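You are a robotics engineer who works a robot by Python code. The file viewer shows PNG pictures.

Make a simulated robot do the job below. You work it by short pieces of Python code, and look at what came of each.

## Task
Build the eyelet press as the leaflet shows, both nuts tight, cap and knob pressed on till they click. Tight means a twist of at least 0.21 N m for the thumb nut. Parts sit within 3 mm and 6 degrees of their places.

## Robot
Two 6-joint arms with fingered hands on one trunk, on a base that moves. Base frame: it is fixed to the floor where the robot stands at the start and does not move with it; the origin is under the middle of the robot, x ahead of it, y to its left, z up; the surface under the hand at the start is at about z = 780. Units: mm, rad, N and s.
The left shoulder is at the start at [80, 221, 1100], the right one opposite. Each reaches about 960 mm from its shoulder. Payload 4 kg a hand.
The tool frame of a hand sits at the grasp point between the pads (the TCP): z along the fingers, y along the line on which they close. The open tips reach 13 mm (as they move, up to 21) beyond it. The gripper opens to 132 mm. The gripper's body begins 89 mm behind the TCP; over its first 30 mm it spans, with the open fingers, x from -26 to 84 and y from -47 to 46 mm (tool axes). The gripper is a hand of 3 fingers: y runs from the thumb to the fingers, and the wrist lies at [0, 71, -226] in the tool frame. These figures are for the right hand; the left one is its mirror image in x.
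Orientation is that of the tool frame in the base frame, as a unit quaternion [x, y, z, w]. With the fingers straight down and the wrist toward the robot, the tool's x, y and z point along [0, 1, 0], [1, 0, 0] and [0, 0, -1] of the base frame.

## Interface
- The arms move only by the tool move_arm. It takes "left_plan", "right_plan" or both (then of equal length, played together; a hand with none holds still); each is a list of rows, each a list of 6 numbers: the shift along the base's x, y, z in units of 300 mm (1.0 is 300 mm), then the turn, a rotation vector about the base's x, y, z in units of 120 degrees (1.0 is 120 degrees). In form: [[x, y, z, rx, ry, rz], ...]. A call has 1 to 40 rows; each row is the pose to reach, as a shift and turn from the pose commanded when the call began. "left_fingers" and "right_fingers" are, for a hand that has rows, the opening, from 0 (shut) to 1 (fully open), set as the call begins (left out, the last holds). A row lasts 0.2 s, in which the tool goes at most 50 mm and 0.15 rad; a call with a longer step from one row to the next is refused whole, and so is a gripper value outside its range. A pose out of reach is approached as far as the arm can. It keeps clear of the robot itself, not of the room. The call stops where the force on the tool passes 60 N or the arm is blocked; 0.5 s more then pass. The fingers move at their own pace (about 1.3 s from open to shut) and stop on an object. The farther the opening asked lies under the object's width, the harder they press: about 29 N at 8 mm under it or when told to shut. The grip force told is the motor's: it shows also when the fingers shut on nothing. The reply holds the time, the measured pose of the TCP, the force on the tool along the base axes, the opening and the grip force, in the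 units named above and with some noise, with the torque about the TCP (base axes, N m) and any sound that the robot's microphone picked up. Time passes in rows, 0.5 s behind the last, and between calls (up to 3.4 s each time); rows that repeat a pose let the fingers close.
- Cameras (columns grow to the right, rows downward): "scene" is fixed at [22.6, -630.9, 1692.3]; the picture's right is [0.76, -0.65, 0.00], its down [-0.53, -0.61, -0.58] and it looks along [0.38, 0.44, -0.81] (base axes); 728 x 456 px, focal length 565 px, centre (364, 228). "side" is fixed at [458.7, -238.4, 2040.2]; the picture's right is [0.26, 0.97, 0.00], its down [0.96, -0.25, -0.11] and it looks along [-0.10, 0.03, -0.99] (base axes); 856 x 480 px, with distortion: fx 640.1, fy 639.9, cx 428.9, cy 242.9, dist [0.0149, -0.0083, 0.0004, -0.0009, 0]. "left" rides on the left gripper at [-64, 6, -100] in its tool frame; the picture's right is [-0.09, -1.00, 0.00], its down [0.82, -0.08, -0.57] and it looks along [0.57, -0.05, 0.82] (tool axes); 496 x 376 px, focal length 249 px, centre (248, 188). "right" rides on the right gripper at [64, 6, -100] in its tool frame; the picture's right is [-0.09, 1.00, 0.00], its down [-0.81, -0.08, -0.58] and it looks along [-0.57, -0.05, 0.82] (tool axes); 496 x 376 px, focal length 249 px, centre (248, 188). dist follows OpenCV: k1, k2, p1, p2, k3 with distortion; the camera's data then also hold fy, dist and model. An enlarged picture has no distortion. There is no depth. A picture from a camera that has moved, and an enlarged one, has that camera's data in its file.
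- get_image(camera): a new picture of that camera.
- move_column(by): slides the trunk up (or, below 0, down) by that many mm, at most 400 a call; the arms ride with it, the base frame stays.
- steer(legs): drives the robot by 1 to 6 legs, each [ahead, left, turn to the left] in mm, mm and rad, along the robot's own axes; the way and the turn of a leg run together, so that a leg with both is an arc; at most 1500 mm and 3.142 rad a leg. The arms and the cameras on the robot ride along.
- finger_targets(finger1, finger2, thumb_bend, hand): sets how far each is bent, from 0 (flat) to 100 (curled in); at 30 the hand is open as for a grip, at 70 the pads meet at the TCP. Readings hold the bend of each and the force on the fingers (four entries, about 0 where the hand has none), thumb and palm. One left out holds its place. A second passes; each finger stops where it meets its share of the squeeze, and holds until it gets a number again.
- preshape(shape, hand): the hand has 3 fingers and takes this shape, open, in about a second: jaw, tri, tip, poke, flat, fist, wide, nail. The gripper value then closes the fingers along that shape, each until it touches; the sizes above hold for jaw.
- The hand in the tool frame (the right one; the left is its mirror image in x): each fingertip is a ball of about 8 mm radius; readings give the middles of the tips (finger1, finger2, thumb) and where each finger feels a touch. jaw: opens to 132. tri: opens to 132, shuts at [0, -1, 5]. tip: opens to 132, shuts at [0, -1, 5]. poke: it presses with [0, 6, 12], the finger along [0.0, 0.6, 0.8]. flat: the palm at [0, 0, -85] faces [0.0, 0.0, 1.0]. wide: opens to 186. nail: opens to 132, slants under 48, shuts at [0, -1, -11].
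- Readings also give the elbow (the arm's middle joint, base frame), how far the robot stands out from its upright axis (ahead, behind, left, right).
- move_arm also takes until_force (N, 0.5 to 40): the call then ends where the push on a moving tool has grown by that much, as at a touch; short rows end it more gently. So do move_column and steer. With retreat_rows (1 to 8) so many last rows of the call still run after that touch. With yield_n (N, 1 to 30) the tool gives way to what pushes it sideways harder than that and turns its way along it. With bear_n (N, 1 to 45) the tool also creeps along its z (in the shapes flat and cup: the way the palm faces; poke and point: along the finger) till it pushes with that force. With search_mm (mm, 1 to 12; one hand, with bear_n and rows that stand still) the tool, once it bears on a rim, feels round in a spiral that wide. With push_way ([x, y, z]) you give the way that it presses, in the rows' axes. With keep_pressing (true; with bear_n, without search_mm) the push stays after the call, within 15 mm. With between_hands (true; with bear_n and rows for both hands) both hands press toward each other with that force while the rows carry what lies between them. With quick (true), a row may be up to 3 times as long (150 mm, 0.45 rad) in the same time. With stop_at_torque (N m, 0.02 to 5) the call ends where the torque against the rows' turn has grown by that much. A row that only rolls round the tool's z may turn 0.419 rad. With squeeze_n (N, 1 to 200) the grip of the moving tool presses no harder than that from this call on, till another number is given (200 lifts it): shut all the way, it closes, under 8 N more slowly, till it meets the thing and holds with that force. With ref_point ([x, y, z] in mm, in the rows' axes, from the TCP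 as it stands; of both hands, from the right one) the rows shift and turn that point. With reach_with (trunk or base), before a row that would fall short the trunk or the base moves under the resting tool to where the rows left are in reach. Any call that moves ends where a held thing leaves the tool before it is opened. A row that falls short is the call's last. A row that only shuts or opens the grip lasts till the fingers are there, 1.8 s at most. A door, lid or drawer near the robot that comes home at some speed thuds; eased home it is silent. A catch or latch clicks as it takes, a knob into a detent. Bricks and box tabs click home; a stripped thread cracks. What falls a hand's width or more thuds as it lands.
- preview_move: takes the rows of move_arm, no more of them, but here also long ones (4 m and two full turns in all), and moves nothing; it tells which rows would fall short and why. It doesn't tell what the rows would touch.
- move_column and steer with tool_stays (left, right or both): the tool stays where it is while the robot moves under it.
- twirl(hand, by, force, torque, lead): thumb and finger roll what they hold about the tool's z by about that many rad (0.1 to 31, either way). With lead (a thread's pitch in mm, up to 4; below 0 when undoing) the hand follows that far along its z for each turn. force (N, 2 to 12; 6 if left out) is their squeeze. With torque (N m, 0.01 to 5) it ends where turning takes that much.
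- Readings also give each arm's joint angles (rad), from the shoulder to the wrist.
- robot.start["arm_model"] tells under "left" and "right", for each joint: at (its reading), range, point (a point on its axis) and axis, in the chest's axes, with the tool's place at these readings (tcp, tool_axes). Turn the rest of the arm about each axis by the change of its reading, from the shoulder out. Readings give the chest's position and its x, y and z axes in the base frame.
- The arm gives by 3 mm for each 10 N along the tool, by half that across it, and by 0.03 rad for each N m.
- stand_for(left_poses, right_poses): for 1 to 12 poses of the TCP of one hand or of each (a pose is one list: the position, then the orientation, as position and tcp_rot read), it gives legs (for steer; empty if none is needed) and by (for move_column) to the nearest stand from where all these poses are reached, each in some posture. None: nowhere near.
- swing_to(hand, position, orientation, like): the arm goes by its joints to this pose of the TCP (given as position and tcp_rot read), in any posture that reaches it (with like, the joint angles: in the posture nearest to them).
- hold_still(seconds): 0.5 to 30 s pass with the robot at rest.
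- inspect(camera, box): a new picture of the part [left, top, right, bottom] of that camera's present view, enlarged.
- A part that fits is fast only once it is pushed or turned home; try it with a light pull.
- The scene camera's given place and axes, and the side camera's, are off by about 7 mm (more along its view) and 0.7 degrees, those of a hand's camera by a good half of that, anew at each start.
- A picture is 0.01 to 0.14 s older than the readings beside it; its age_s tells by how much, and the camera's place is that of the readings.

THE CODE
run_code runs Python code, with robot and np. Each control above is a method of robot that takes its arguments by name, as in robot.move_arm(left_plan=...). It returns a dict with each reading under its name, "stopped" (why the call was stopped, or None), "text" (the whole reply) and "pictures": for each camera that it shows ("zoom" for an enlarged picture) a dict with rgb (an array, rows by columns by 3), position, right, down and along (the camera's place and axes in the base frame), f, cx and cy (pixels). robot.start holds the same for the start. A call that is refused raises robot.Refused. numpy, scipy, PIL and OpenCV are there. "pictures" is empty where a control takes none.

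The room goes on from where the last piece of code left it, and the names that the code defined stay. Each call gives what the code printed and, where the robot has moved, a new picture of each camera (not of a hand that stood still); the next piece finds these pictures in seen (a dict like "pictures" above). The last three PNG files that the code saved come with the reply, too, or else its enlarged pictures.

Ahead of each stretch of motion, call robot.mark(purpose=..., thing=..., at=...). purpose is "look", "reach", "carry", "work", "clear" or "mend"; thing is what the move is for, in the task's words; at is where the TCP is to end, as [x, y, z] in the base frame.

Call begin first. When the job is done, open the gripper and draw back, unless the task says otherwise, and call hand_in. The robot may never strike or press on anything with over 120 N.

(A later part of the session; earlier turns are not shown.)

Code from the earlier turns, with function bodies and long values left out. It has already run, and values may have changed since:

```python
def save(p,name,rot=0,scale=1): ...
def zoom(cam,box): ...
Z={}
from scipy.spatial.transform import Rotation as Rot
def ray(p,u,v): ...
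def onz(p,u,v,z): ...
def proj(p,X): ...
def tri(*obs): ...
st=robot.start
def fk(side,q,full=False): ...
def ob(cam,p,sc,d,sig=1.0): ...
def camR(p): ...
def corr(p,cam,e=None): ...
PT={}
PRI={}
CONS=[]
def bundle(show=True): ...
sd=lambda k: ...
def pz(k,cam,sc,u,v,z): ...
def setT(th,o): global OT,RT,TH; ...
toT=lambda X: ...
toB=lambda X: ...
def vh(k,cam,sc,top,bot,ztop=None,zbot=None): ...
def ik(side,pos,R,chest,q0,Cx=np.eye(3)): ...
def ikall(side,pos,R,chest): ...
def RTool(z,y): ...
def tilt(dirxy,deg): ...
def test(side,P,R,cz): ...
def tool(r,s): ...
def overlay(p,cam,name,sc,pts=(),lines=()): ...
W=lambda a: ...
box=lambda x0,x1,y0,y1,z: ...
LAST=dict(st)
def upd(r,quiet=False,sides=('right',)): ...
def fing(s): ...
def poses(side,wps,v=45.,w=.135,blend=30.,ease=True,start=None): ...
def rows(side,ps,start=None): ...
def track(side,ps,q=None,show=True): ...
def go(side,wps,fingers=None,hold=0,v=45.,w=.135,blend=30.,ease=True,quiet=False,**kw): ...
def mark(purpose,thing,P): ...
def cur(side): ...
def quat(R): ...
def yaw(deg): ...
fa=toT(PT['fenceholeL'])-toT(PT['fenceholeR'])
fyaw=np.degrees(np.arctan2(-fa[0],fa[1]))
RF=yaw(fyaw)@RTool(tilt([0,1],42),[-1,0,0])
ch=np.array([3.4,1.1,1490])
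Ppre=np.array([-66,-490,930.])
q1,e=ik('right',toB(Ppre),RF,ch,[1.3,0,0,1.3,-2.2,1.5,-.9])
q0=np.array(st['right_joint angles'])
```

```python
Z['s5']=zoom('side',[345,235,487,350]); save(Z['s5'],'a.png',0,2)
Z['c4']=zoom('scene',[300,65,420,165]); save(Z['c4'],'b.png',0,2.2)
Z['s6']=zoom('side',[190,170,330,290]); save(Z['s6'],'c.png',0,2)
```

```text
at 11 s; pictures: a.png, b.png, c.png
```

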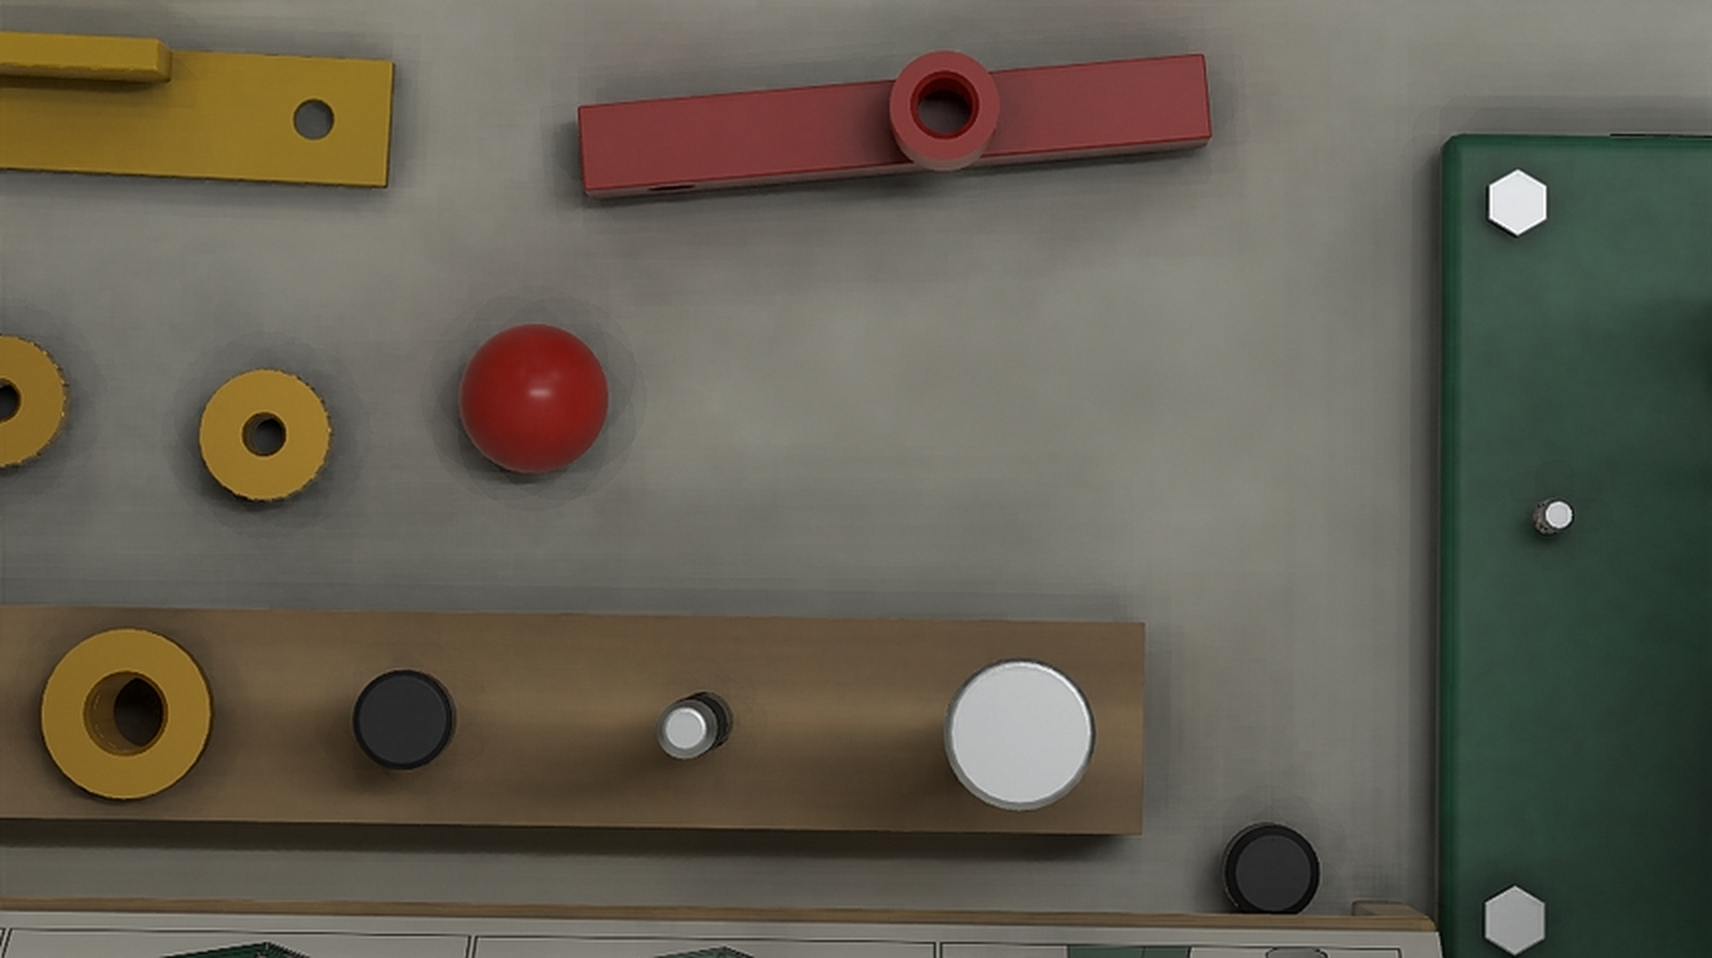

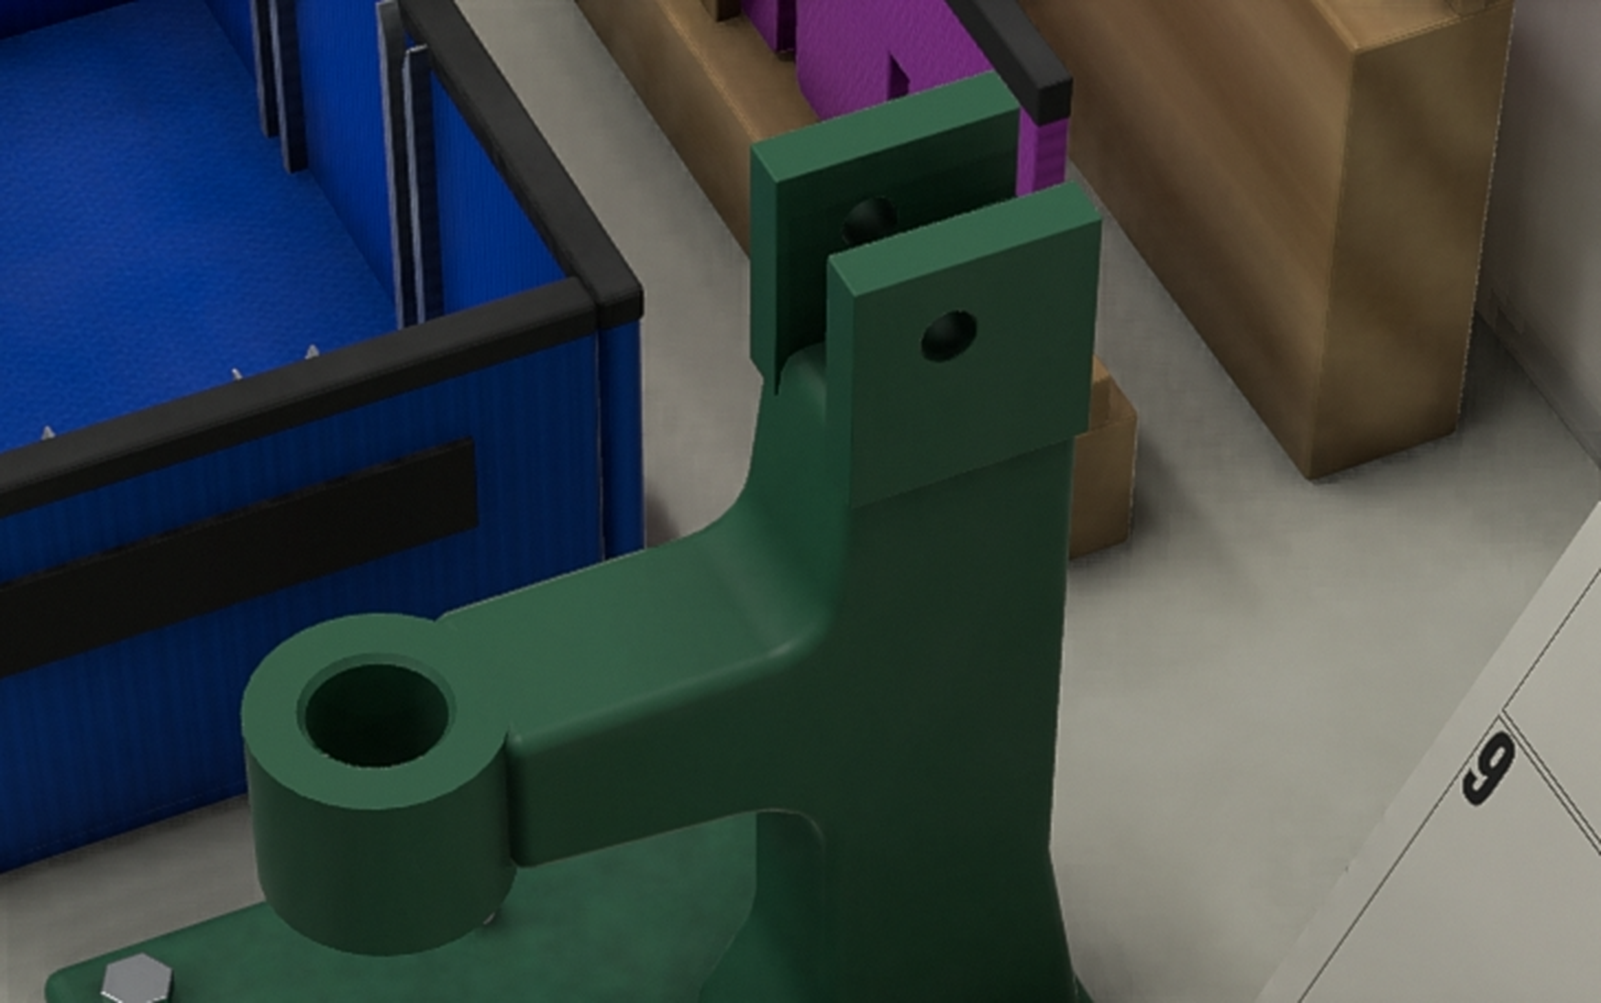

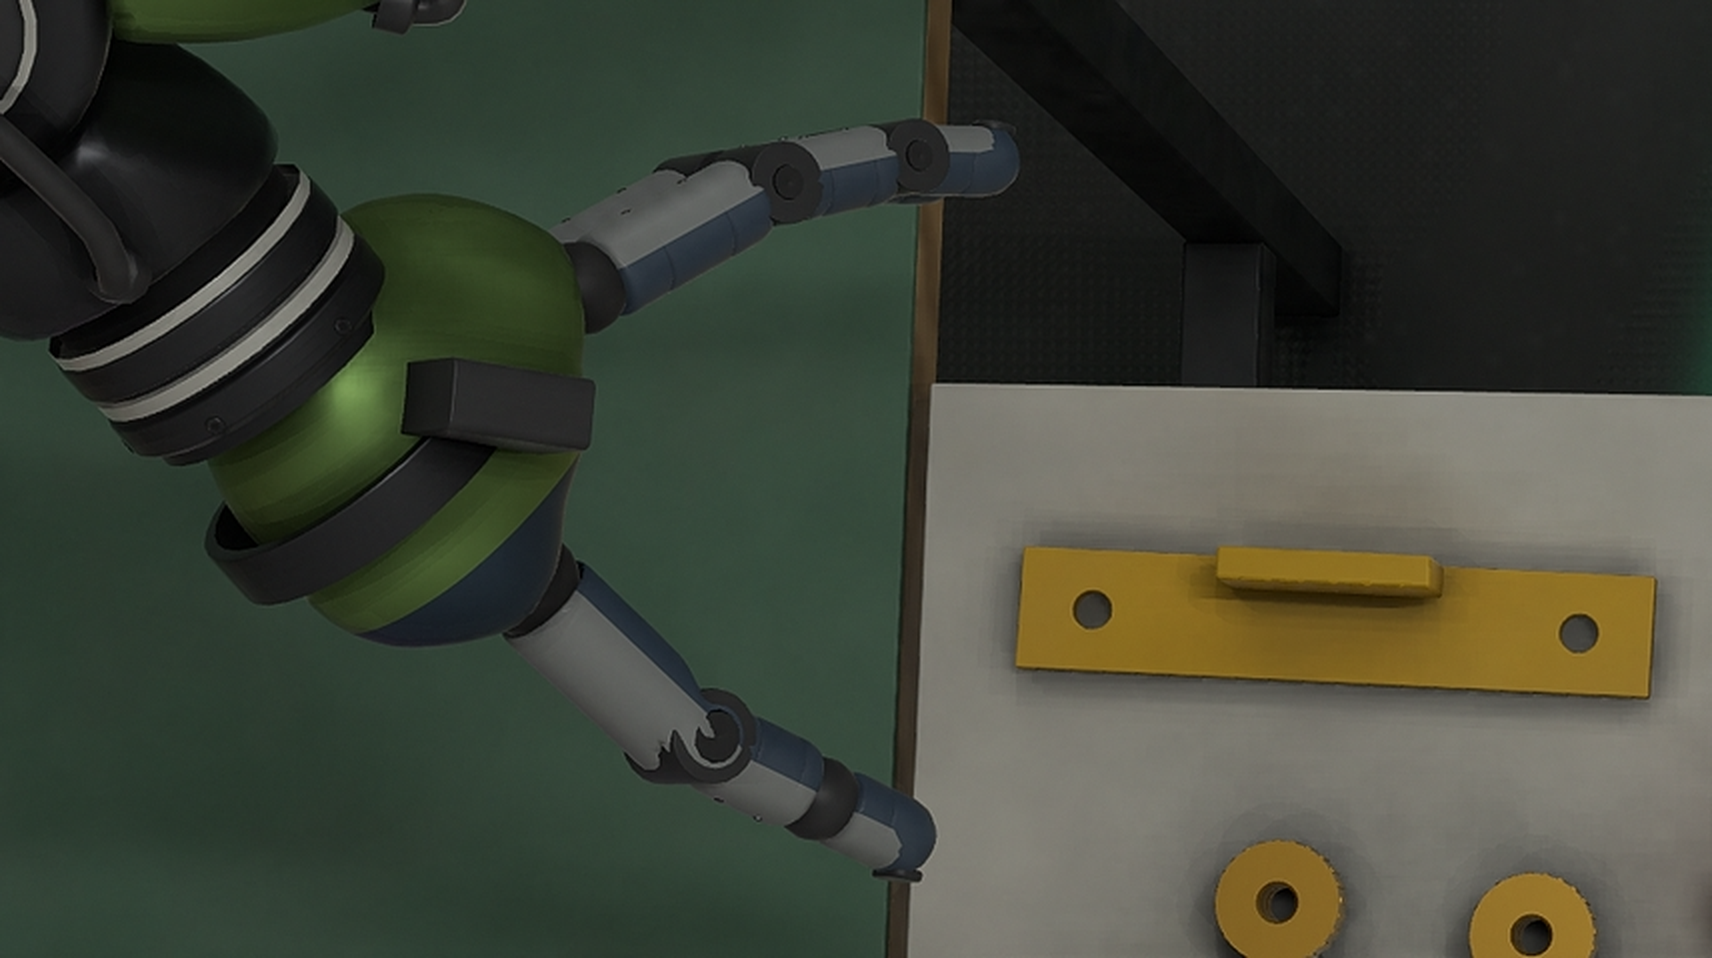

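```python
ob('scene',Z['c3'],2.2,{'boltFL':(257,269),'boltFR':(553,828),'boltBR':(1439,506),'studR':(931,593),'boss':(575,443)})
ob('scene',Z['c4'],2.2,{'head':(377,710),'forkRo':(855,294),'forkRi':(829,257),'forkLi':(778,181),'forkLo':(752,146),'pinholeR':(948,335),'forkRob':(1101,218)})
ob('side',Z['s4'],1.8,{'boltFR':(473,107),'boltBR':(471,753),'studR':(510,388),'studL':(980,396),'forkRob':(805,819)})
ob('side',Z['s5'],2,{'boltFR':(1517,202),'boltBR':(1514,920),'studR':(1558,514),'ramtop':(1021,733),'rodtop':(684,728),'pintop':(403,719),'knob':(534,398),'leverboss':(944,105),'levR1':(578,107),'levR2':(585,191),'rackc3':(1144,623)})
ob('side',Z['s6'],2,{'f2tip':(985,160),'thtip':(900,836)},1.5)
ob('side',Z['s6'],2,{'fenceholeR':(1092,609),'fenceholeL':(1579,633),'ribR1':(1219,547),'ribR2':(1217,577),'ribL1':(1430,557),'ribL2':(1428,586),'fL1':(1656,577),'fL2':(1648,695)})
ob('scene',Z['cf'],2.2,{'fenceholeR':(845,829),'fenceholeL':(554,221),'ribR1':(686,629),'ribR2':(724,615),'ribL1':(564,364),'ribL2':(599,351),'fL1':(442,169),'fL2':(590,110),'nutR':(1080,379),'nutL':(948,71)})
ob('scene',Z['c1'],1.8,{'rodtop':(706,165),'pintop':(751,327),'knob':(604,398)})
ob('right',Z['r2'],3,{'studR':(790,307),'studL':(866,397),'boss':(962,326),'pinholeR':(613,993),'forkRo':(684,1049),'forkRob':(512,1057),'forkLo':(718,1034),'leverboss':(1078,181),'pintop':(101,172),'ramtop':(443,616),'rodtop':(288,652),'boltFR':(1044,227),'boltFL':(1081,342),'rackc3':(593,232)})
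ob('right',Z['r3'],3,{'nutR':(809,253),'nutL':(924,487),'fenceholeL':(1286,421),'anviltip':(172,407),'bush':(531,600),'rackc1':(128,55),'knob':(1058,618),'fL1':(1361,466),'fL2':(1229,479),'ribR1':(1338,171),'ribR2':(1286,177),'levR1':(1334,645),'levR2':(1260,656)})
p,R=tool(LAST,'right'); ft=np.array(LAST['right_fingertips'])
PRI['f2tip']=(p+R@ft[1],[.7]*3); PRI['thtip']=(p+R@ft[2],[.7]*3)
CONS.append(lambda P:[(P['boltFL'][2]-P['boltFR'][2])/.3,(P['boltBR'][2]-P['boltFR'][2])/.3,(P['studR'][2]-P['studL'][2])/.2,*((P['boss']-P['head'])[:2]/.2),(P['fL1'][2]-P['fenceholeL'][2])/.3,(P['levR1'][2]-P['leverend1'][2])/.3])
bundle()
def showT(ns=None):
    for n in (ns or PT): print(n,toT(PT[n]),end=' | ')
    print()
d=PT['studL']-PT['studR']; print(np.degrees(np.arctan2(-d[0],d[1]))); d=PT['boltFL']-PT['boltFR']; print(np.degrees(np.arctan2(-d[0],d[1])))
showT()
```

```text
side [-0.04  0.44 -0.43] [-0.21  2.74 -8.21]
scene [-0.81  0.58 -0.54] [ 0.83  1.45 -7.08]
right [-0.33 -0.63 -0.07] [-0.38  4.09  2.16]
left [ 0. -0.  0.] [ 0. -0.  0.]
anviltip [ 413.83 -484.8   839.17] [0.9  0.83 2.37]
boltBR [ 558.59 -121.88  801.05] [1.62 1.67 2.6 ]
boltFL [434.02  53.85 801.06] [1.59 2.33 2.59]
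boltFR [397.87 -77.85 801.06] [1.2  1.7  2.58]
boss [448.07 -20.53 810.01] [1.46 1.92 2.57]
boxBR [587.64  71.05 890.14] [2.53 3.04 3.72]
boxFR [404.5  120.42 890.94] [2.05 3.19 3.62]
bush [ 432.57 -417.76  829.01] [0.95 0.8  2.43]
f2tip [ 190.19 -437.    934.5 ] [0.61 0.6  0.7 ]
fL1 [ 297.87 -326.53  785.48] [0.67 0.79 2.53]
fL2 [ 326.08 -335.3   785.41] [0.7  0.78 2.59]
fenceholeL [ 306.7  -347.84  785.54] [0.64 0.7  2.53]
fenceholeR [ 271.03 -463.06  785.58] [0.7  0.66 2.54]
forkLi [ 534.79  -32.77 1016.83] [1.72 1.89 1.97]
forkLo [ 537.73  -22.29 1016.49] [1.75 1.93 1.93]
forkRi [ 529.07  -53.74 1016.72] [1.66 1.79 1.95]
forkRo [ 526.22  -63.93 1016.73] [1.63 1.74 1.9 ]
forkRob [ 573.03  -76.96 1016.54] [1.77 1.75 1.94]
head [448.08 -20.55 930.91] [1.46 1.91 2.18]
knob [ 384.57 -312.65  793.65] [0.84 0.89 2.59]
levR1 [ 321.49 -285.62  803.72] [0.76 0.92 2.53]
levR2 [ 340.92 -288.79  803.6 ] [0.79 0.92 2.55]
leverboss [ 345.41 -203.43  833.88] [0.83 1.1  2.37]
leverend1 [ 345.87 -140.61  803.7 ] [1.05 1.46 2.55]
leverend2 [ 365.38 -143.9   802.81] [1.07 1.48 3.25]
lfBR [ 440.53 -551.05  867.09] [1.44 1.41 3.92]
lfTL [ 697.12 -184.81 1126.25] [2.39 1.8  2.94]
lfTR [ 586.49 -590.99 1125.23] [1.8  1.73 2.69]
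nutL [ 377.29 -375.52  796.49] [0.77 0.73 2.5 ]
nutR [ 354.06 -433.76  796.5 ] [0.72 0.67 2.5 ]
pinholeLi [ 552.44  -38.04 1001.13] [1.77 1.9  2.14]
pinholeR [ 544.05  -69.48 1000.77] [1.67 1.75 1.95]
pintop [ 450.14 -354.3   857.56] [0.98 0.84 2.3 ]
rackc1 [ 383.18 -507.87  819.72] [0.87 0.83 2.42]
rackc2 [ 429.55 -520.35  819.78] [0.99 0.98 2.42]
rackc3 [ 470.78 -188.36  819.79] [1.2  1.31 2.43]
ramtop [ 486.39 -223.15  911.48] [1.17 1.11 2.17]
ribL1 [ 282.68 -376.54  809.74] [0.67 0.66 2.63]
ribL2 [ 289.21 -378.59  809.04] [0.67 0.66 2.63]
ribR1 [ 267.33 -425.46  809.55] [0.66 0.64 2.46]
ribR2 [ 274.17 -427.69  809.48] [0.66 0.64 2.46]
rodtop [ 467.42 -291.39  924.99] [1.07 0.95 2.09]
studL [502.83  26.68 816.09] [1.73 2.26 2.54]
studR [470.75 -89.4  816.09] [1.37 1.69 2.53]
tabFL [495.47 568.07 779.05] [3.3  6.55 6.28]
thtip [ 330.41 -490.44  926.95] [0.6  0.63 0.7 ]
cost 28.671917364598478 []
-15.447493550921527
-15.348925555795752
anviltip [  88.11 -462.01  839.17] | boltFL [-33.63  63.09 801.06] | bush [  88.62 -392.41  829.01] | fenceholeL [ -51.18 -357.93  785.54] | fenceholeR [ -55.39 -478.47  785.58] | forkLi [  86.32    5.92 1016.83] | forkLo [  86.42   16.8  1016.49] | forkRi [  86.3   -15.81 1016.72] | forkRo [  86.23  -26.4  1016.73] | head [ -0.56  -5.02 930.91] | leverboss [ -51.69 -208.42  833.88] | leverend1 [ -67.71 -147.68  803.7 ] | leverend2 [ -48.02 -145.74  802.81] | nutL [  24.2  -366.14  796.49] | nutR [  17.05 -428.42  796.5 ] | pinholeLi [ 104.74    5.46 1001.13] | pinholeR [ 104.88  -27.08 1000.77] | rackc1 [  64.59 -492.31  819.72] | rackc2 [ 112.61 -492.19  819.78] | rackc3 [  65.35 -161.01  819.79] | ramtop [  89.54 -190.49  911.48] | boxBR [110.1  119.97 890.14] | boxFR [-79.57 119.59 890.94] | lfBR [ 131.25 -518.94  867.09] | lfTL [ 282.84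  -98.24 1126.25] | lfTR [ 282.58 -519.22 1125.23] | tabFL [-109.15  575.43  779.05] | boltBR [132.66 -73.84 801.05] | boltFR [-33.98 -73.48 801.06] | boss [ -0.57  -5.01 810.01] | f2tip [-140.24 -474.52  934.5 ] | fL1 [ -65.29 -339.68  785.48] | fL2 [ -35.76 -340.74  785.41] | forkRob [ 134.81  -26.69 1016.54] | knob [  14.75 -303.56  793.65] | levR1 [ -53.22 -294.01  803.72] | levR2 [ -33.63 -291.97  803.6 ] | pintop [  88.94 -326.56  857.56] | ribL1 [ -66.83 -391.92  809.74] | ribL2 [ -60.   -392.19  809.04] | ribR1 [ -68.82 -443.16  809.55] | ribR2 [ -61.63 -443.52  809.48] | rodtop [  89.12 -261.32  924.99] | studL [ 39.9   54.92 816.09] | studR [ 39.38 -65.52 816.09] | thtip [   9.09 -489.33  926.95] |
at 11 s; pictures: none, as the robot has not moved
```

```python
setT(np.radians(-15.4),PT['head'])
TT=lambda n:toT(PT[n])
showT(['fenceholeL','fenceholeR','ribL1','ribL2','ribR1','ribR2','studL','studR','boss','anviltip'])
fa=TT('fenceholeL')-TT('fenceholeR'); fyaw=np.degrees(np.arctan2(-fa[0],fa[1])); print(fyaw)
RF=yaw(fyaw)@RTool(tilt([0,1],42),[-1,0,0])
ribc=np.mean([TT(n) for n in ['ribL1','ribL2','ribR1','ribR2']],0)
zT=lambda R:RT.T@R[:,2]
G=np.array([ribc[0]-.3,ribc[1]-10,799.])-6.5*zT(RF); print(ribc,G)
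P1=G+[0,-18,34]
mark('reach','fence',G)
r=go('right',[(P1,RF)],fingers=30/132,v=30,hold=1); fing('right')
Z['r4']=zoom('right',[100,0,400,228]); Z['r4']['grp']='r4'; save(Z['r4'],'a.png',0,3)
Z['s7']=zoom('side',[240,200,380,290]); save(Z['s7'],'b.png',0,2)
```

```text
fenceholeL [ -49.39 -353.09  785.54] | fenceholeR [ -53.18 -473.64  785.58] | ribL1 [ -64.93 -387.13  809.74] | ribL2 [ -58.09 -387.37  809.04] | ribR1 [ -66.73 -438.37  809.55] | ribR2 [ -59.54 -438.71  809.48] | studL [ 40.24  60.08 816.09] | studR [ 40.14 -60.36 816.09] | boss [ -0.01   0.01 810.01] | anviltip [  90.26 -456.67  839.17] | 
-1.7996360385368984
[ -62.32 -412.89  809.45] [ -62.76 -427.24  803.83]
t 12.4 stopped: None
right T [ -60.43 -446.32  838.8 ] z [ 0.02  0.67 -0.74] y [-1.    0.03  0.  ] F [-0.19 -0.05  0.4 ] M [-0.02 -0.03  0.01] open 35.2 grip 10.0 q [ 1.35 -0.05  1.42 -2.19  1.58 -0.87]
  > right joints allow a turn about the tool's z of: [1.047, -0.698]
right bend [60.0, 60.0, 60.0] ff [0.1, 0.0, 0.0, 0.1, 0.1, 0.0] tips [[10.9, 24.3, 4.7], [-12.2, 24.8, 4.4], [0.4, -25.2, 3.6]]
at 12 s; pictures: scene, right, side, a.png, b.png
```

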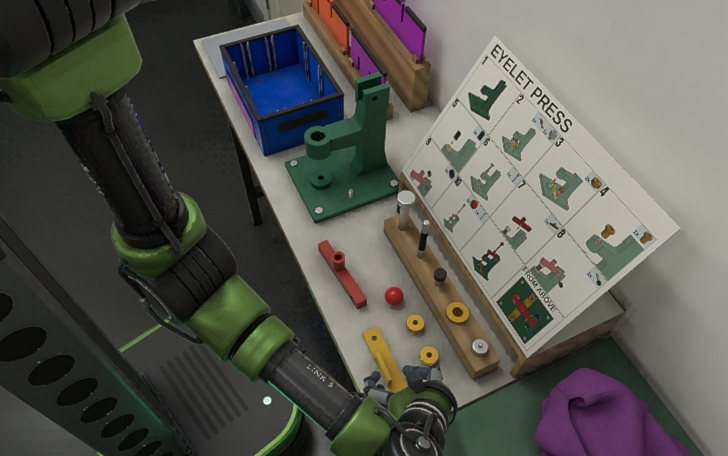

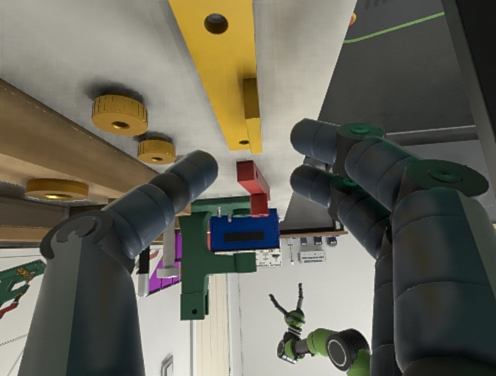

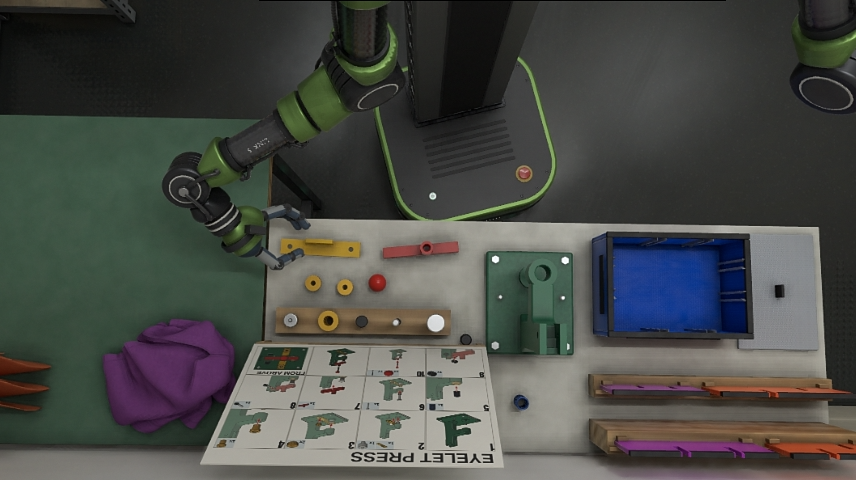

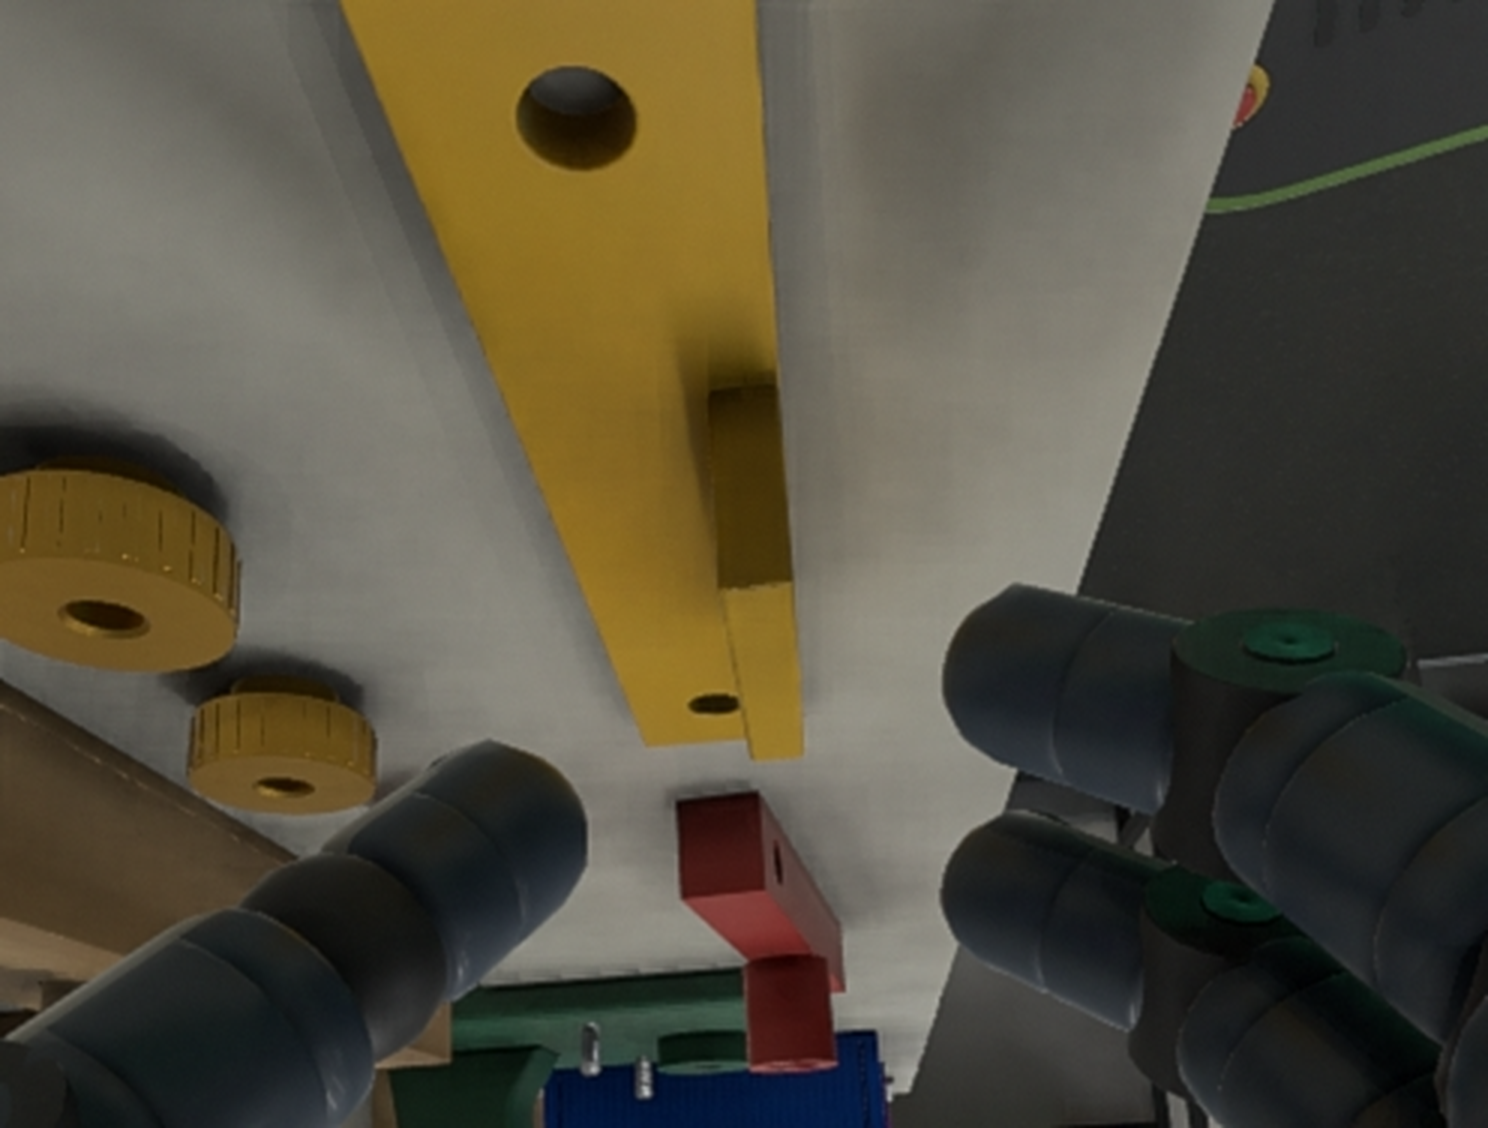

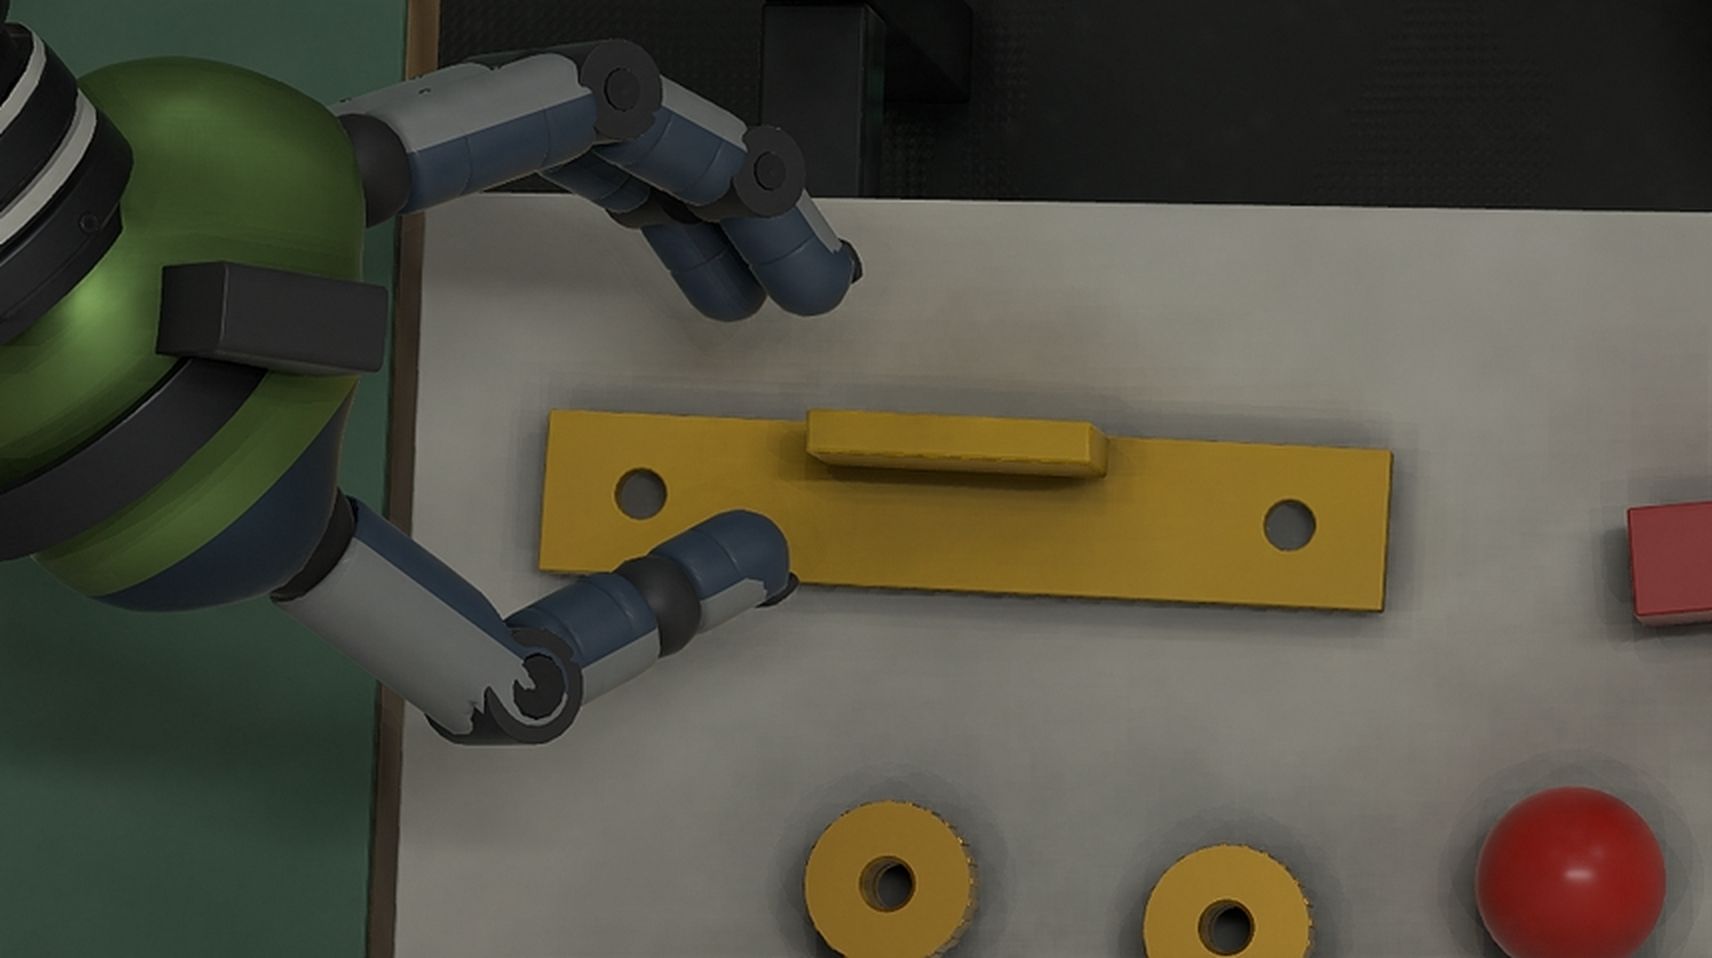

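```python
g=robot.get_image(camera='right'); print(g.keys(), g['text'])
MNT={}
for s in('left','right'):
    p,R=tool(st,s); c=st['pictures'][s]; print(s,(np.array(c['position'])-p)@R, R.T@camR(c))
c=Z['r4']; print({k:v for k,v in c.items() if k!='rgb'})
c=seen['right']; print({k:v for k,v in c.items() if k!='rgb'})
c=r['pictures']['right']; print({k:v for k,v in c.items() if k!='rgb'}); p,R=tool(LAST,'right'); print((np.array(c['position'])-p)@R, R.T@camR(c))
pv=robot.preview_move(right_plan=[[0,0,0,0,0,0]]); print(pv)
```

```text
dict_keys(['stopped', 'text', 'taken', 'pictures']) taken
left [-65.96   4.29 -99.89] [[-0.09  0.82  0.57]
 [-1.   -0.08 -0.05]
 [ 0.   -0.57  0.82]]
right [ 64.07   6.91 -98.84] [[-0.1  -0.81 -0.58]
 [ 1.   -0.08 -0.05]
 [-0.   -0.58  0.82]]
{'position': array([ 231.3, -540.5,  870.8]), 'right': array([-0.93,  0.36,  0.06]), 'down': array([0.14, 0.19, 0.97]), 'along': array([ 0.34,  0.91, -0.22]), 'f': 410.0, 'cx': 244.7, 'cy': 310.0, 'age_s': 0.027, 'grp': 'r4'}
{'position': array([ 231.3, -540.5,  870.8]), 'right': array([-0.93,  0.36,  0.06]), 'down': array([0.14, 0.19, 0.97]), 'along': array([ 0.34,  0.91, -0.22]), 'f': 248.6, 'cx': 248.0, 'cy': 188.0, 'age_s': 0.027}
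Traceback (most recent call last):
  File "code19", line 8, in <module>
    c=r['pictures']['right']; print({k:v for k,v in c.items() if k!='rgb'}); p,R=tool(LAST,'right'); print((np.array(c['position'])-p)@R, R.T@camR(c))
      ~~~~~~~~~~~~~^^^^^^^^^
KeyError: 'right'
at 12 s; pictures: none, as the robot has not moved
```

```python
print(r['pictures'].keys())
for i in range(3):
    c=robot.get_image(camera='right')['pictures']['right']; print(repr(c['position']),c['along'].tolist(),c['age_s'])
p,R=tool(LAST,'right'); print((np.array(c['position'])-p)@R); 
with np.printoptions(precision=4): print(R.T@camR(c)); p,R=tool(st,'right'); print(R.T@camR(st['pictures']['right']))
pv=robot.preview_move(right_plan=[[0,0,0,0,0,0]]); print(pv)
print(r['text'])
```

```text
dict_keys([])
array([ 231.3, -540.5,  870.8]) [0.3368, 0.9149, -0.2226] 0.027
array([ 231.3, -540.5,  870.8]) [0.3368, 0.9149, -0.2226] 0.027
array([ 231.3, -540.5,  870.8]) [0.3368, 0.9149, -0.2226] 0.027
[ 62.45   7.23 -99.22]
[[-0.0921 -0.8131 -0.5748]
 [ 0.9957 -0.075  -0.0535]
 [ 0.0004 -0.5773  0.8165]]
[[-0.0951 -0.8124 -0.5753]
 [ 0.9955 -0.0794 -0.0526]
 [-0.003  -0.5777  0.8163]]
{'stopped': None, 'text': 'every row is in reach\nright fingertips at the last pose, as now bent (base frame): [[244.0, -431.0, 826.0], [250.0, -414.0, 842.0], [295.0, -438.0, 835.0]]', 'every row is in reach': '', 'right fingertips at the last pose, as now bent (base frame)': [[244.0, -431.0, 826.0], [250.0, -414.0, 842.0], [295.0, -438.0, 835.0]], 'pictures': {}}
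t: 12.4
left_position: [532.9, 686.4, 1100.0]
left_tcp_rot: [0.686, 0.684, 0.247, -0.003]
left_force: [0.1, 1.0, -0.3]
left_moment: [0.0, 0.01, -0.01]
left_opening: 132.0
left_finger_force: 0.0
left_shape: jaw
left_bend: [30.0, 30.0, 30.0]
left_finger forces: [0.0, 0.1, 0.0, 0.0, 0.1, 0.1]
left_fingertips: [[-11.6, 74.1, 5.1], [12.1, 73.5, 5.3], [-0.3, -74.6, 4.6]]
left_joint angles: [0.714, 0.651, 0.0, 1.351, -0.531, -2.014, -0.819]
left_elbow: [272.7, 391.5, 1210.7]
right_position: [271.3, -434.8, 838.8]
right_tcp_rot: [-0.555, 0.751, 0.213, 0.288]
right_force: [-0.2, 0.0, 0.4]
right_moment: [-0.03, -0.02, 0.01]
right_opening: 35.2
right_finger_force: 10.0
right_shape: jaw
right_bend: [60.0, 60.0, 60.0]
right_finger forces: [0.1, 0.0, 0.0, 0.1, 0.1, 0.0]
right_fingertips: [[10.9, 24.3, 4.7], [-12.2, 24.8, 4.4], [0.4, -25.2, 3.6]]
right_joint angles: [1.347, -0.052, 0.0, 1.421, -2.19, 1.58, -0.873]
right_elbow: [85.4, -238.9, 1111.8]
right joints allow a turn about the tool's z of: [1.047, -0.698]
trunk travel left (down, up): [-742.0, 98.0]
robot x, y, heading: [-1.2, 3.4, -0.004]
stands out: [616.0, 290.0, 705.0, 607.0]
chest position: [2.6, 0.7, 1487.3]
chest axes: [[1.0, 0.0, -0.0018], [0.0, 1.0, -0.0005], [0.0018, 0.0005, 1.0]]
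at 12 s; pictures: scene, side
```

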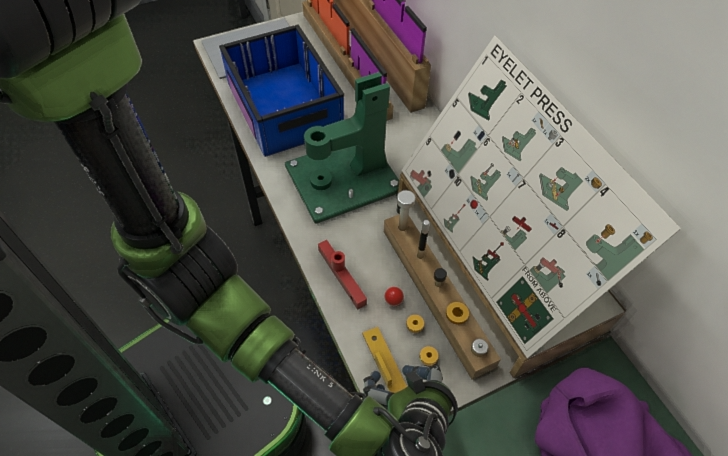

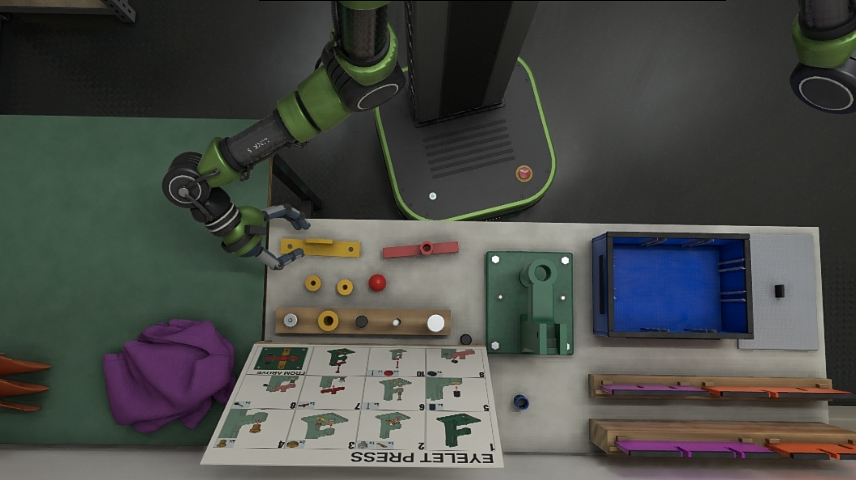

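```python
al=np.array([-0.575,-0.053,0.8164]); al/=np.linalg.norm(al); rt=np.cross([0,0,-1.],al); rt/=np.linalg.norm(rt); rt*=np.sign(rt[1])
MNT['right']=(np.array([64.,6,-100]),np.array([rt,np.cross(al,rt),al]).T)
al2=al*[-1,1,1]; rt2=np.array([rt[0],-rt[1],0]); MNT['left']=(np.array([-64.,6,-100]),np.array([rt2,np.cross(al2,rt2),al2]).T)
DIFF={'left':[],'right':[]}
def campose(s,c=None):
    c=c or robot.get_image(camera=s)['pictures'][s]; R=camR(c)@MNT[s][1].T; return np.array(c['position'])-R@MNT[s][0],R
def refresh(s):
    p,R=campose(s); p0,R0=tool(LAST,s); DIFF[s].append(np.r_[(p0-p)@R,Rot.from_matrix(R.T@R0).as_rotvec()*1000]); LAST[s+'_position']=list(p); LAST[s+'_tcp_rot']=quat(R)
_upd=upd
def upd(r,quiet=False,sides=('right',)):
    old={s:(LAST[s+'_position'],LAST[s+'_tcp_rot']) for s in('left','right')}
    LAST.update({k:v for k,v in r.items() if k!='pictures'})
    for s in('left','right'): refresh(s)
    if not quiet:
        print('t',r.get('t'),'stopped:',r.get('stopped'))
        for s in sides:
            p,R=tool(LAST,s)
            print(s,'T',toT(p),'z',(RT.T@R[:,2]).round(3).tolist(),'y',(RT.T@R[:,1]).round(3).tolist(),'F',RT.T@np.array(LAST[s+'_force']),'M',RT.T@np.array(LAST[s+'_moment']),'open',LAST[s+'_opening'],'grip',LAST[s+'_finger_force'],'q',np.array(LAST[s+'_joint angles'])[[0,1,3,4,5,6]])
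        known=tuple(k for k in st if k not in('text','stopped','pictures'))
        for l in r['text'].split('\n'):
            if l.split(':')[0] not in known: print('  >',l)
    return r
refresh('right');refresh('left');print(DIFF,cur('right')[0],P1)
ob('right',Z['r4'],3,{'fenceholeR':(577,117),'fenceholeL':(713,704),'ribR1':(792,582),'ribR2':(721,587),'ribL1':(803,757),'ribL2':(751,759),'fL2':(646,745),'nutR':(104,618),'nutL':(284,787),'levR1':(766,892),'levR2':(683,898),'studR':(591,1073),'studL':(644,1096),'rackc3':(451,1063)},1.2)
ob('side',Z['s7'],2,{'f1b':(728,279),'f2b':(808,273),'thb':(746,556)},1.5)
ob('right',Z['r4'],3,{'f1b':(1012,674),'f2b':(1001,891),'thb':(518,828)},2.0)
p,R=tool(LAST,'right')
for n,v in dict(f1b=[12,24.5,4.6],f2b=[-12,24.5,4.6],thb=[0,-25.3,3.9]).items(): PRI[n]=(p+R@v,[.5]*3)
p,R=campose('right',Z['r2']); PRI['f2tip']=(p+R@[-12,74,4.7],[.5]*3); PRI['thtip']=(p+R@[0,-75,4],[.5]*3)
bundle()
```

```text
{'left': [array([ 1.08,  1.87, -0.85, -1.75,  3.03, -0.86])], 'right': [array([ 1.53, -1.17, -0.79, -0.41, -0.2 , -0.32])]} [ -61.54 -444.62  839.23] [ -62.76 -445.24  837.83]
side [-0.07  0.42 -0.57] [ 0.32  2.36 -3.64]
scene [-0.81  0.54 -0.67] [ 1.42  1.04 -3.55]
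right [-0.28 -0.48 -0.12] [-1.28  3.82  3.77]
left [0. 0. 0.] [ 0.  0. -0.]
anviltip [ 414.49 -483.46  839.51] [0.64 0.62 0.74]
boltBR [ 557.85 -121.64  801.69] [1.12 1.14 1.01]
boltFL [433.33  53.04 801.7 ] [1.35 1.35 1.01]
boltFR [397.65 -78.19 801.69] [1.   0.99 0.98]
boss [447.45 -20.99 810.64] [1.22 1.16 1.14]
boxBR [586.23  70.56 890.51] [2.12 2.34 3.04]
boxFR [403.71 119.28 891.22] [1.89 2.39 2.98]
bush [ 433.04 -416.62  829.4 ] [0.67 0.65 0.86]
f1b [ 245.54 -431.1   827.93] [0.4  0.4  0.43]
f2b [ 250.75 -414.34  843.84] [0.4  0.4  0.42]
f2tip [ 191.34 -436.51  932.93] [0.44 0.43 0.49]
fL1 [ 298.67 -326.05  785.88] [0.5  0.54 0.69]
fL2 [ 326.78 -334.75  785.91] [0.5  0.54 0.79]
fenceholeL [ 307.55 -347.26  785.93] [0.45 0.47 0.65]
fenceholeR [ 272.2  -462.21  785.89] [0.44 0.42 0.65]
forkLi [ 533.77  -32.94 1016.75] [1.35 1.24 1.14]
forkLo [ 536.67  -22.49 1016.42] [1.37 1.25 1.06]
forkRi [ 528.13  -53.83 1016.64] [1.3  1.19 1.13]
forkRo [ 525.32  -63.98 1016.64] [1.27 1.15 1.01]
forkRob [ 571.97  -76.84 1016.49] [1.31 1.21 1.05]
head [447.45 -20.99 931.1 ] [1.22 1.15 1.1 ]
knob [ 384.99 -312.05  794.18] [0.64 0.65 1.01]
levR1 [ 322.02 -285.26  804.47] [0.59 0.64 0.81]
levR2 [ 341.29 -288.33  804.05] [0.62 0.65 0.83]
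leverboss [ 345.67 -203.34  834.22] [0.69 0.64 0.86]
leverend1 [ 346.02 -140.83  804.44] [0.92 0.9  0.86]
leverend2 [ 365.45 -144.04  803.35] [0.92 0.95 2.23]
lfBR [ 441.3  -549.38  867.34] [1.25 1.19 3.29]
lfTL [ 695.71 -183.91 1125.9 ] [1.79 1.58 2.63]
lfTR [ 586.63 -588.68 1124.8 ] [1.44 1.43 2.38]
nutL [ 377.89 -374.72  797.09] [0.54 0.54 0.67]
nutR [ 354.91 -432.83  797.08] [0.5  0.47 0.65]
pinholeLi [ 551.37  -38.15 1001.12] [1.36 1.27 1.34]
pinholeR [ 543.09  -69.46 1000.75] [1.27 1.17 1.02]
pintop [ 450.36 -353.36  857.87] [0.68 0.68 0.77]
rackc1 [ 384.   -506.52  820.15] [0.64 0.58 0.71]
rackc2 [ 430.29 -518.85  820.25] [0.71 0.72 0.73]
rackc3 [ 470.54 -188.04  820.28] [0.87 0.88 0.75]
ramtop [ 486.11 -222.64  911.68] [0.83 0.78 0.86]
ribL1 [ 283.51 -375.91  810.35] [0.44 0.47 0.71]
ribL2 [ 290.17 -378.01  809.91] [0.45 0.47 0.72]
ribR1 [ 268.35 -424.71  810.07] [0.41 0.45 0.63]
ribR2 [ 275.25 -426.92  809.97] [0.42 0.45 0.63]
rodtop [ 467.39 -290.64  925.09] [0.77 0.76 0.81]
studL [501.91  26.21 816.57] [1.38 1.39 1.  ]
studR [470.27 -89.48 816.57] [1.06 1.05 0.98]
tabFL [493.28 565.3  779.64] [2.93 5.   5.65]
thb [ 295.14 -437.6   836.18] [0.43 0.4  0.43]
thtip [ 330.97 -489.28  925.45] [0.44 0.43 0.5 ]
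cost 37.62314464202058 [('right', 'f1b', array([ 2.75, -0.6 ])), ('right', 'f2b', array([3.28, 0.23])), ('right', 'thb', array([-4.2 ,  0.75])), ('side', 'f1b', array([-0.13,  2.43])), ('side', 'f2b', array([0.6 , 2.07]))]
at 12 s; pictures: none, as the robot has not moved
```

```python
setT(np.radians(-15.4),PT['head'])
fa=TT('fenceholeL')-TT('fenceholeR'); fyaw=np.degrees(np.arctan2(-fa[0],fa[1]))
RF=yaw(fyaw)@RTool(tilt([0,1],42),[-1,0,0])
ribc=np.mean([TT(n) for n in ['ribL1','ribL2','ribR1','ribR2']],0)
G=np.array([ribc[0]-.3-.4,ribc[1]-9,799.3])-4.5*zT(RF); print(fyaw,ribc,G)
r=go('right',[(G,RF)],fingers=22/132,v=16,until_force=5); fing('right')
if not r['stopped']:
    r=upd(robot.move_arm(right_plan=[[0]*6],right_fingers=0)); fing('right')
Z['r5']=zoom('right',[130,60,370,242]); save(Z['r5'],'a.png',0,2.4)
Z['s8']=zoom('side',[250,205,380,285]); save(Z['s8'],'b.png',0,1.6)
print(DIFF)
```

```text
-1.6914790695875084 [ -61.08 -411.39  810.07] [ -61.87 -423.4   802.64]
t 14.6 stopped: None
right T [ -62.81 -422.52  800.7 ] z [0.018, 0.667, -0.745] y [-1.0, 0.028, 0.0] F [-0.31 -0.4  -0.9 ] M [-0.01 -0.02 -0.03] open 21.6 grip 0.1 q [ 1.32 -0.07  1.32 -2.18  1.49 -0.95]
  > right joints allow a turn about the tool's z of: [1.047, -0.873]
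right bend [63.0, 63.0, 63.0] ff [0.1, 0.1, 0.0, 0.0, 0.1, 0.0] tips [[12.0, 19.0, 5.2], [-11.9, 19.4, 4.8], [0.3, -19.7, 4.2]]
t 16.1 stopped: None
right T [ -60.94 -422.18  800.98] z [0.018, 0.666, -0.746] y [-1.0, 0.029, 0.002] F [0.67 0.19 0.4 ] M [-0.03  0.06  0.03] open 4.5 grip 28.7 q [ 1.32 -0.07  1.32 -2.18  1.49 -0.95]
  > left_mean force: [-0.03, 0.21, 0.1]
  > right_mean force: [0.1, 0.12, -0.14]
  > right_touch: [[11.2, 4.0, 5.3], [-11.9, 4.6, 4.3], [-0.5, -4.2, 3.7]]
  > right joints allow a turn about the tool's z of: [1.047, -0.873]
right bend [70.0, 70.0, 69.0] ff [13.7, 13.5, 0.0, 0.0, 27.3, 0.0] tips [[11.8, 8.6, 5.3], [-11.9, 8.4, 5.2], [-0.3, -9.3, 3.0]]
{'left': [array([ 1.08,  1.87, -0.85, -1.75,  3.03, -0.86]), array([ 1.09,  1.77, -0.88, -1.75,  3.03, -0.86]), array([ 1.08,  1.77, -0.87, -1.73,  2.92, -0.93])], 'right': [array([ 1.53, -1.17, -0.79, -0.41, -0.2 , -0.32]), array([-0.29,  0.12, -1.21, -0.28, -2.34, -1.94]), array([ 0.55,  2.33, -1.18, -1.14, -4.87, -1.69])]}
at 16 s; pictures: scene, right, side, a.png, b.png
```

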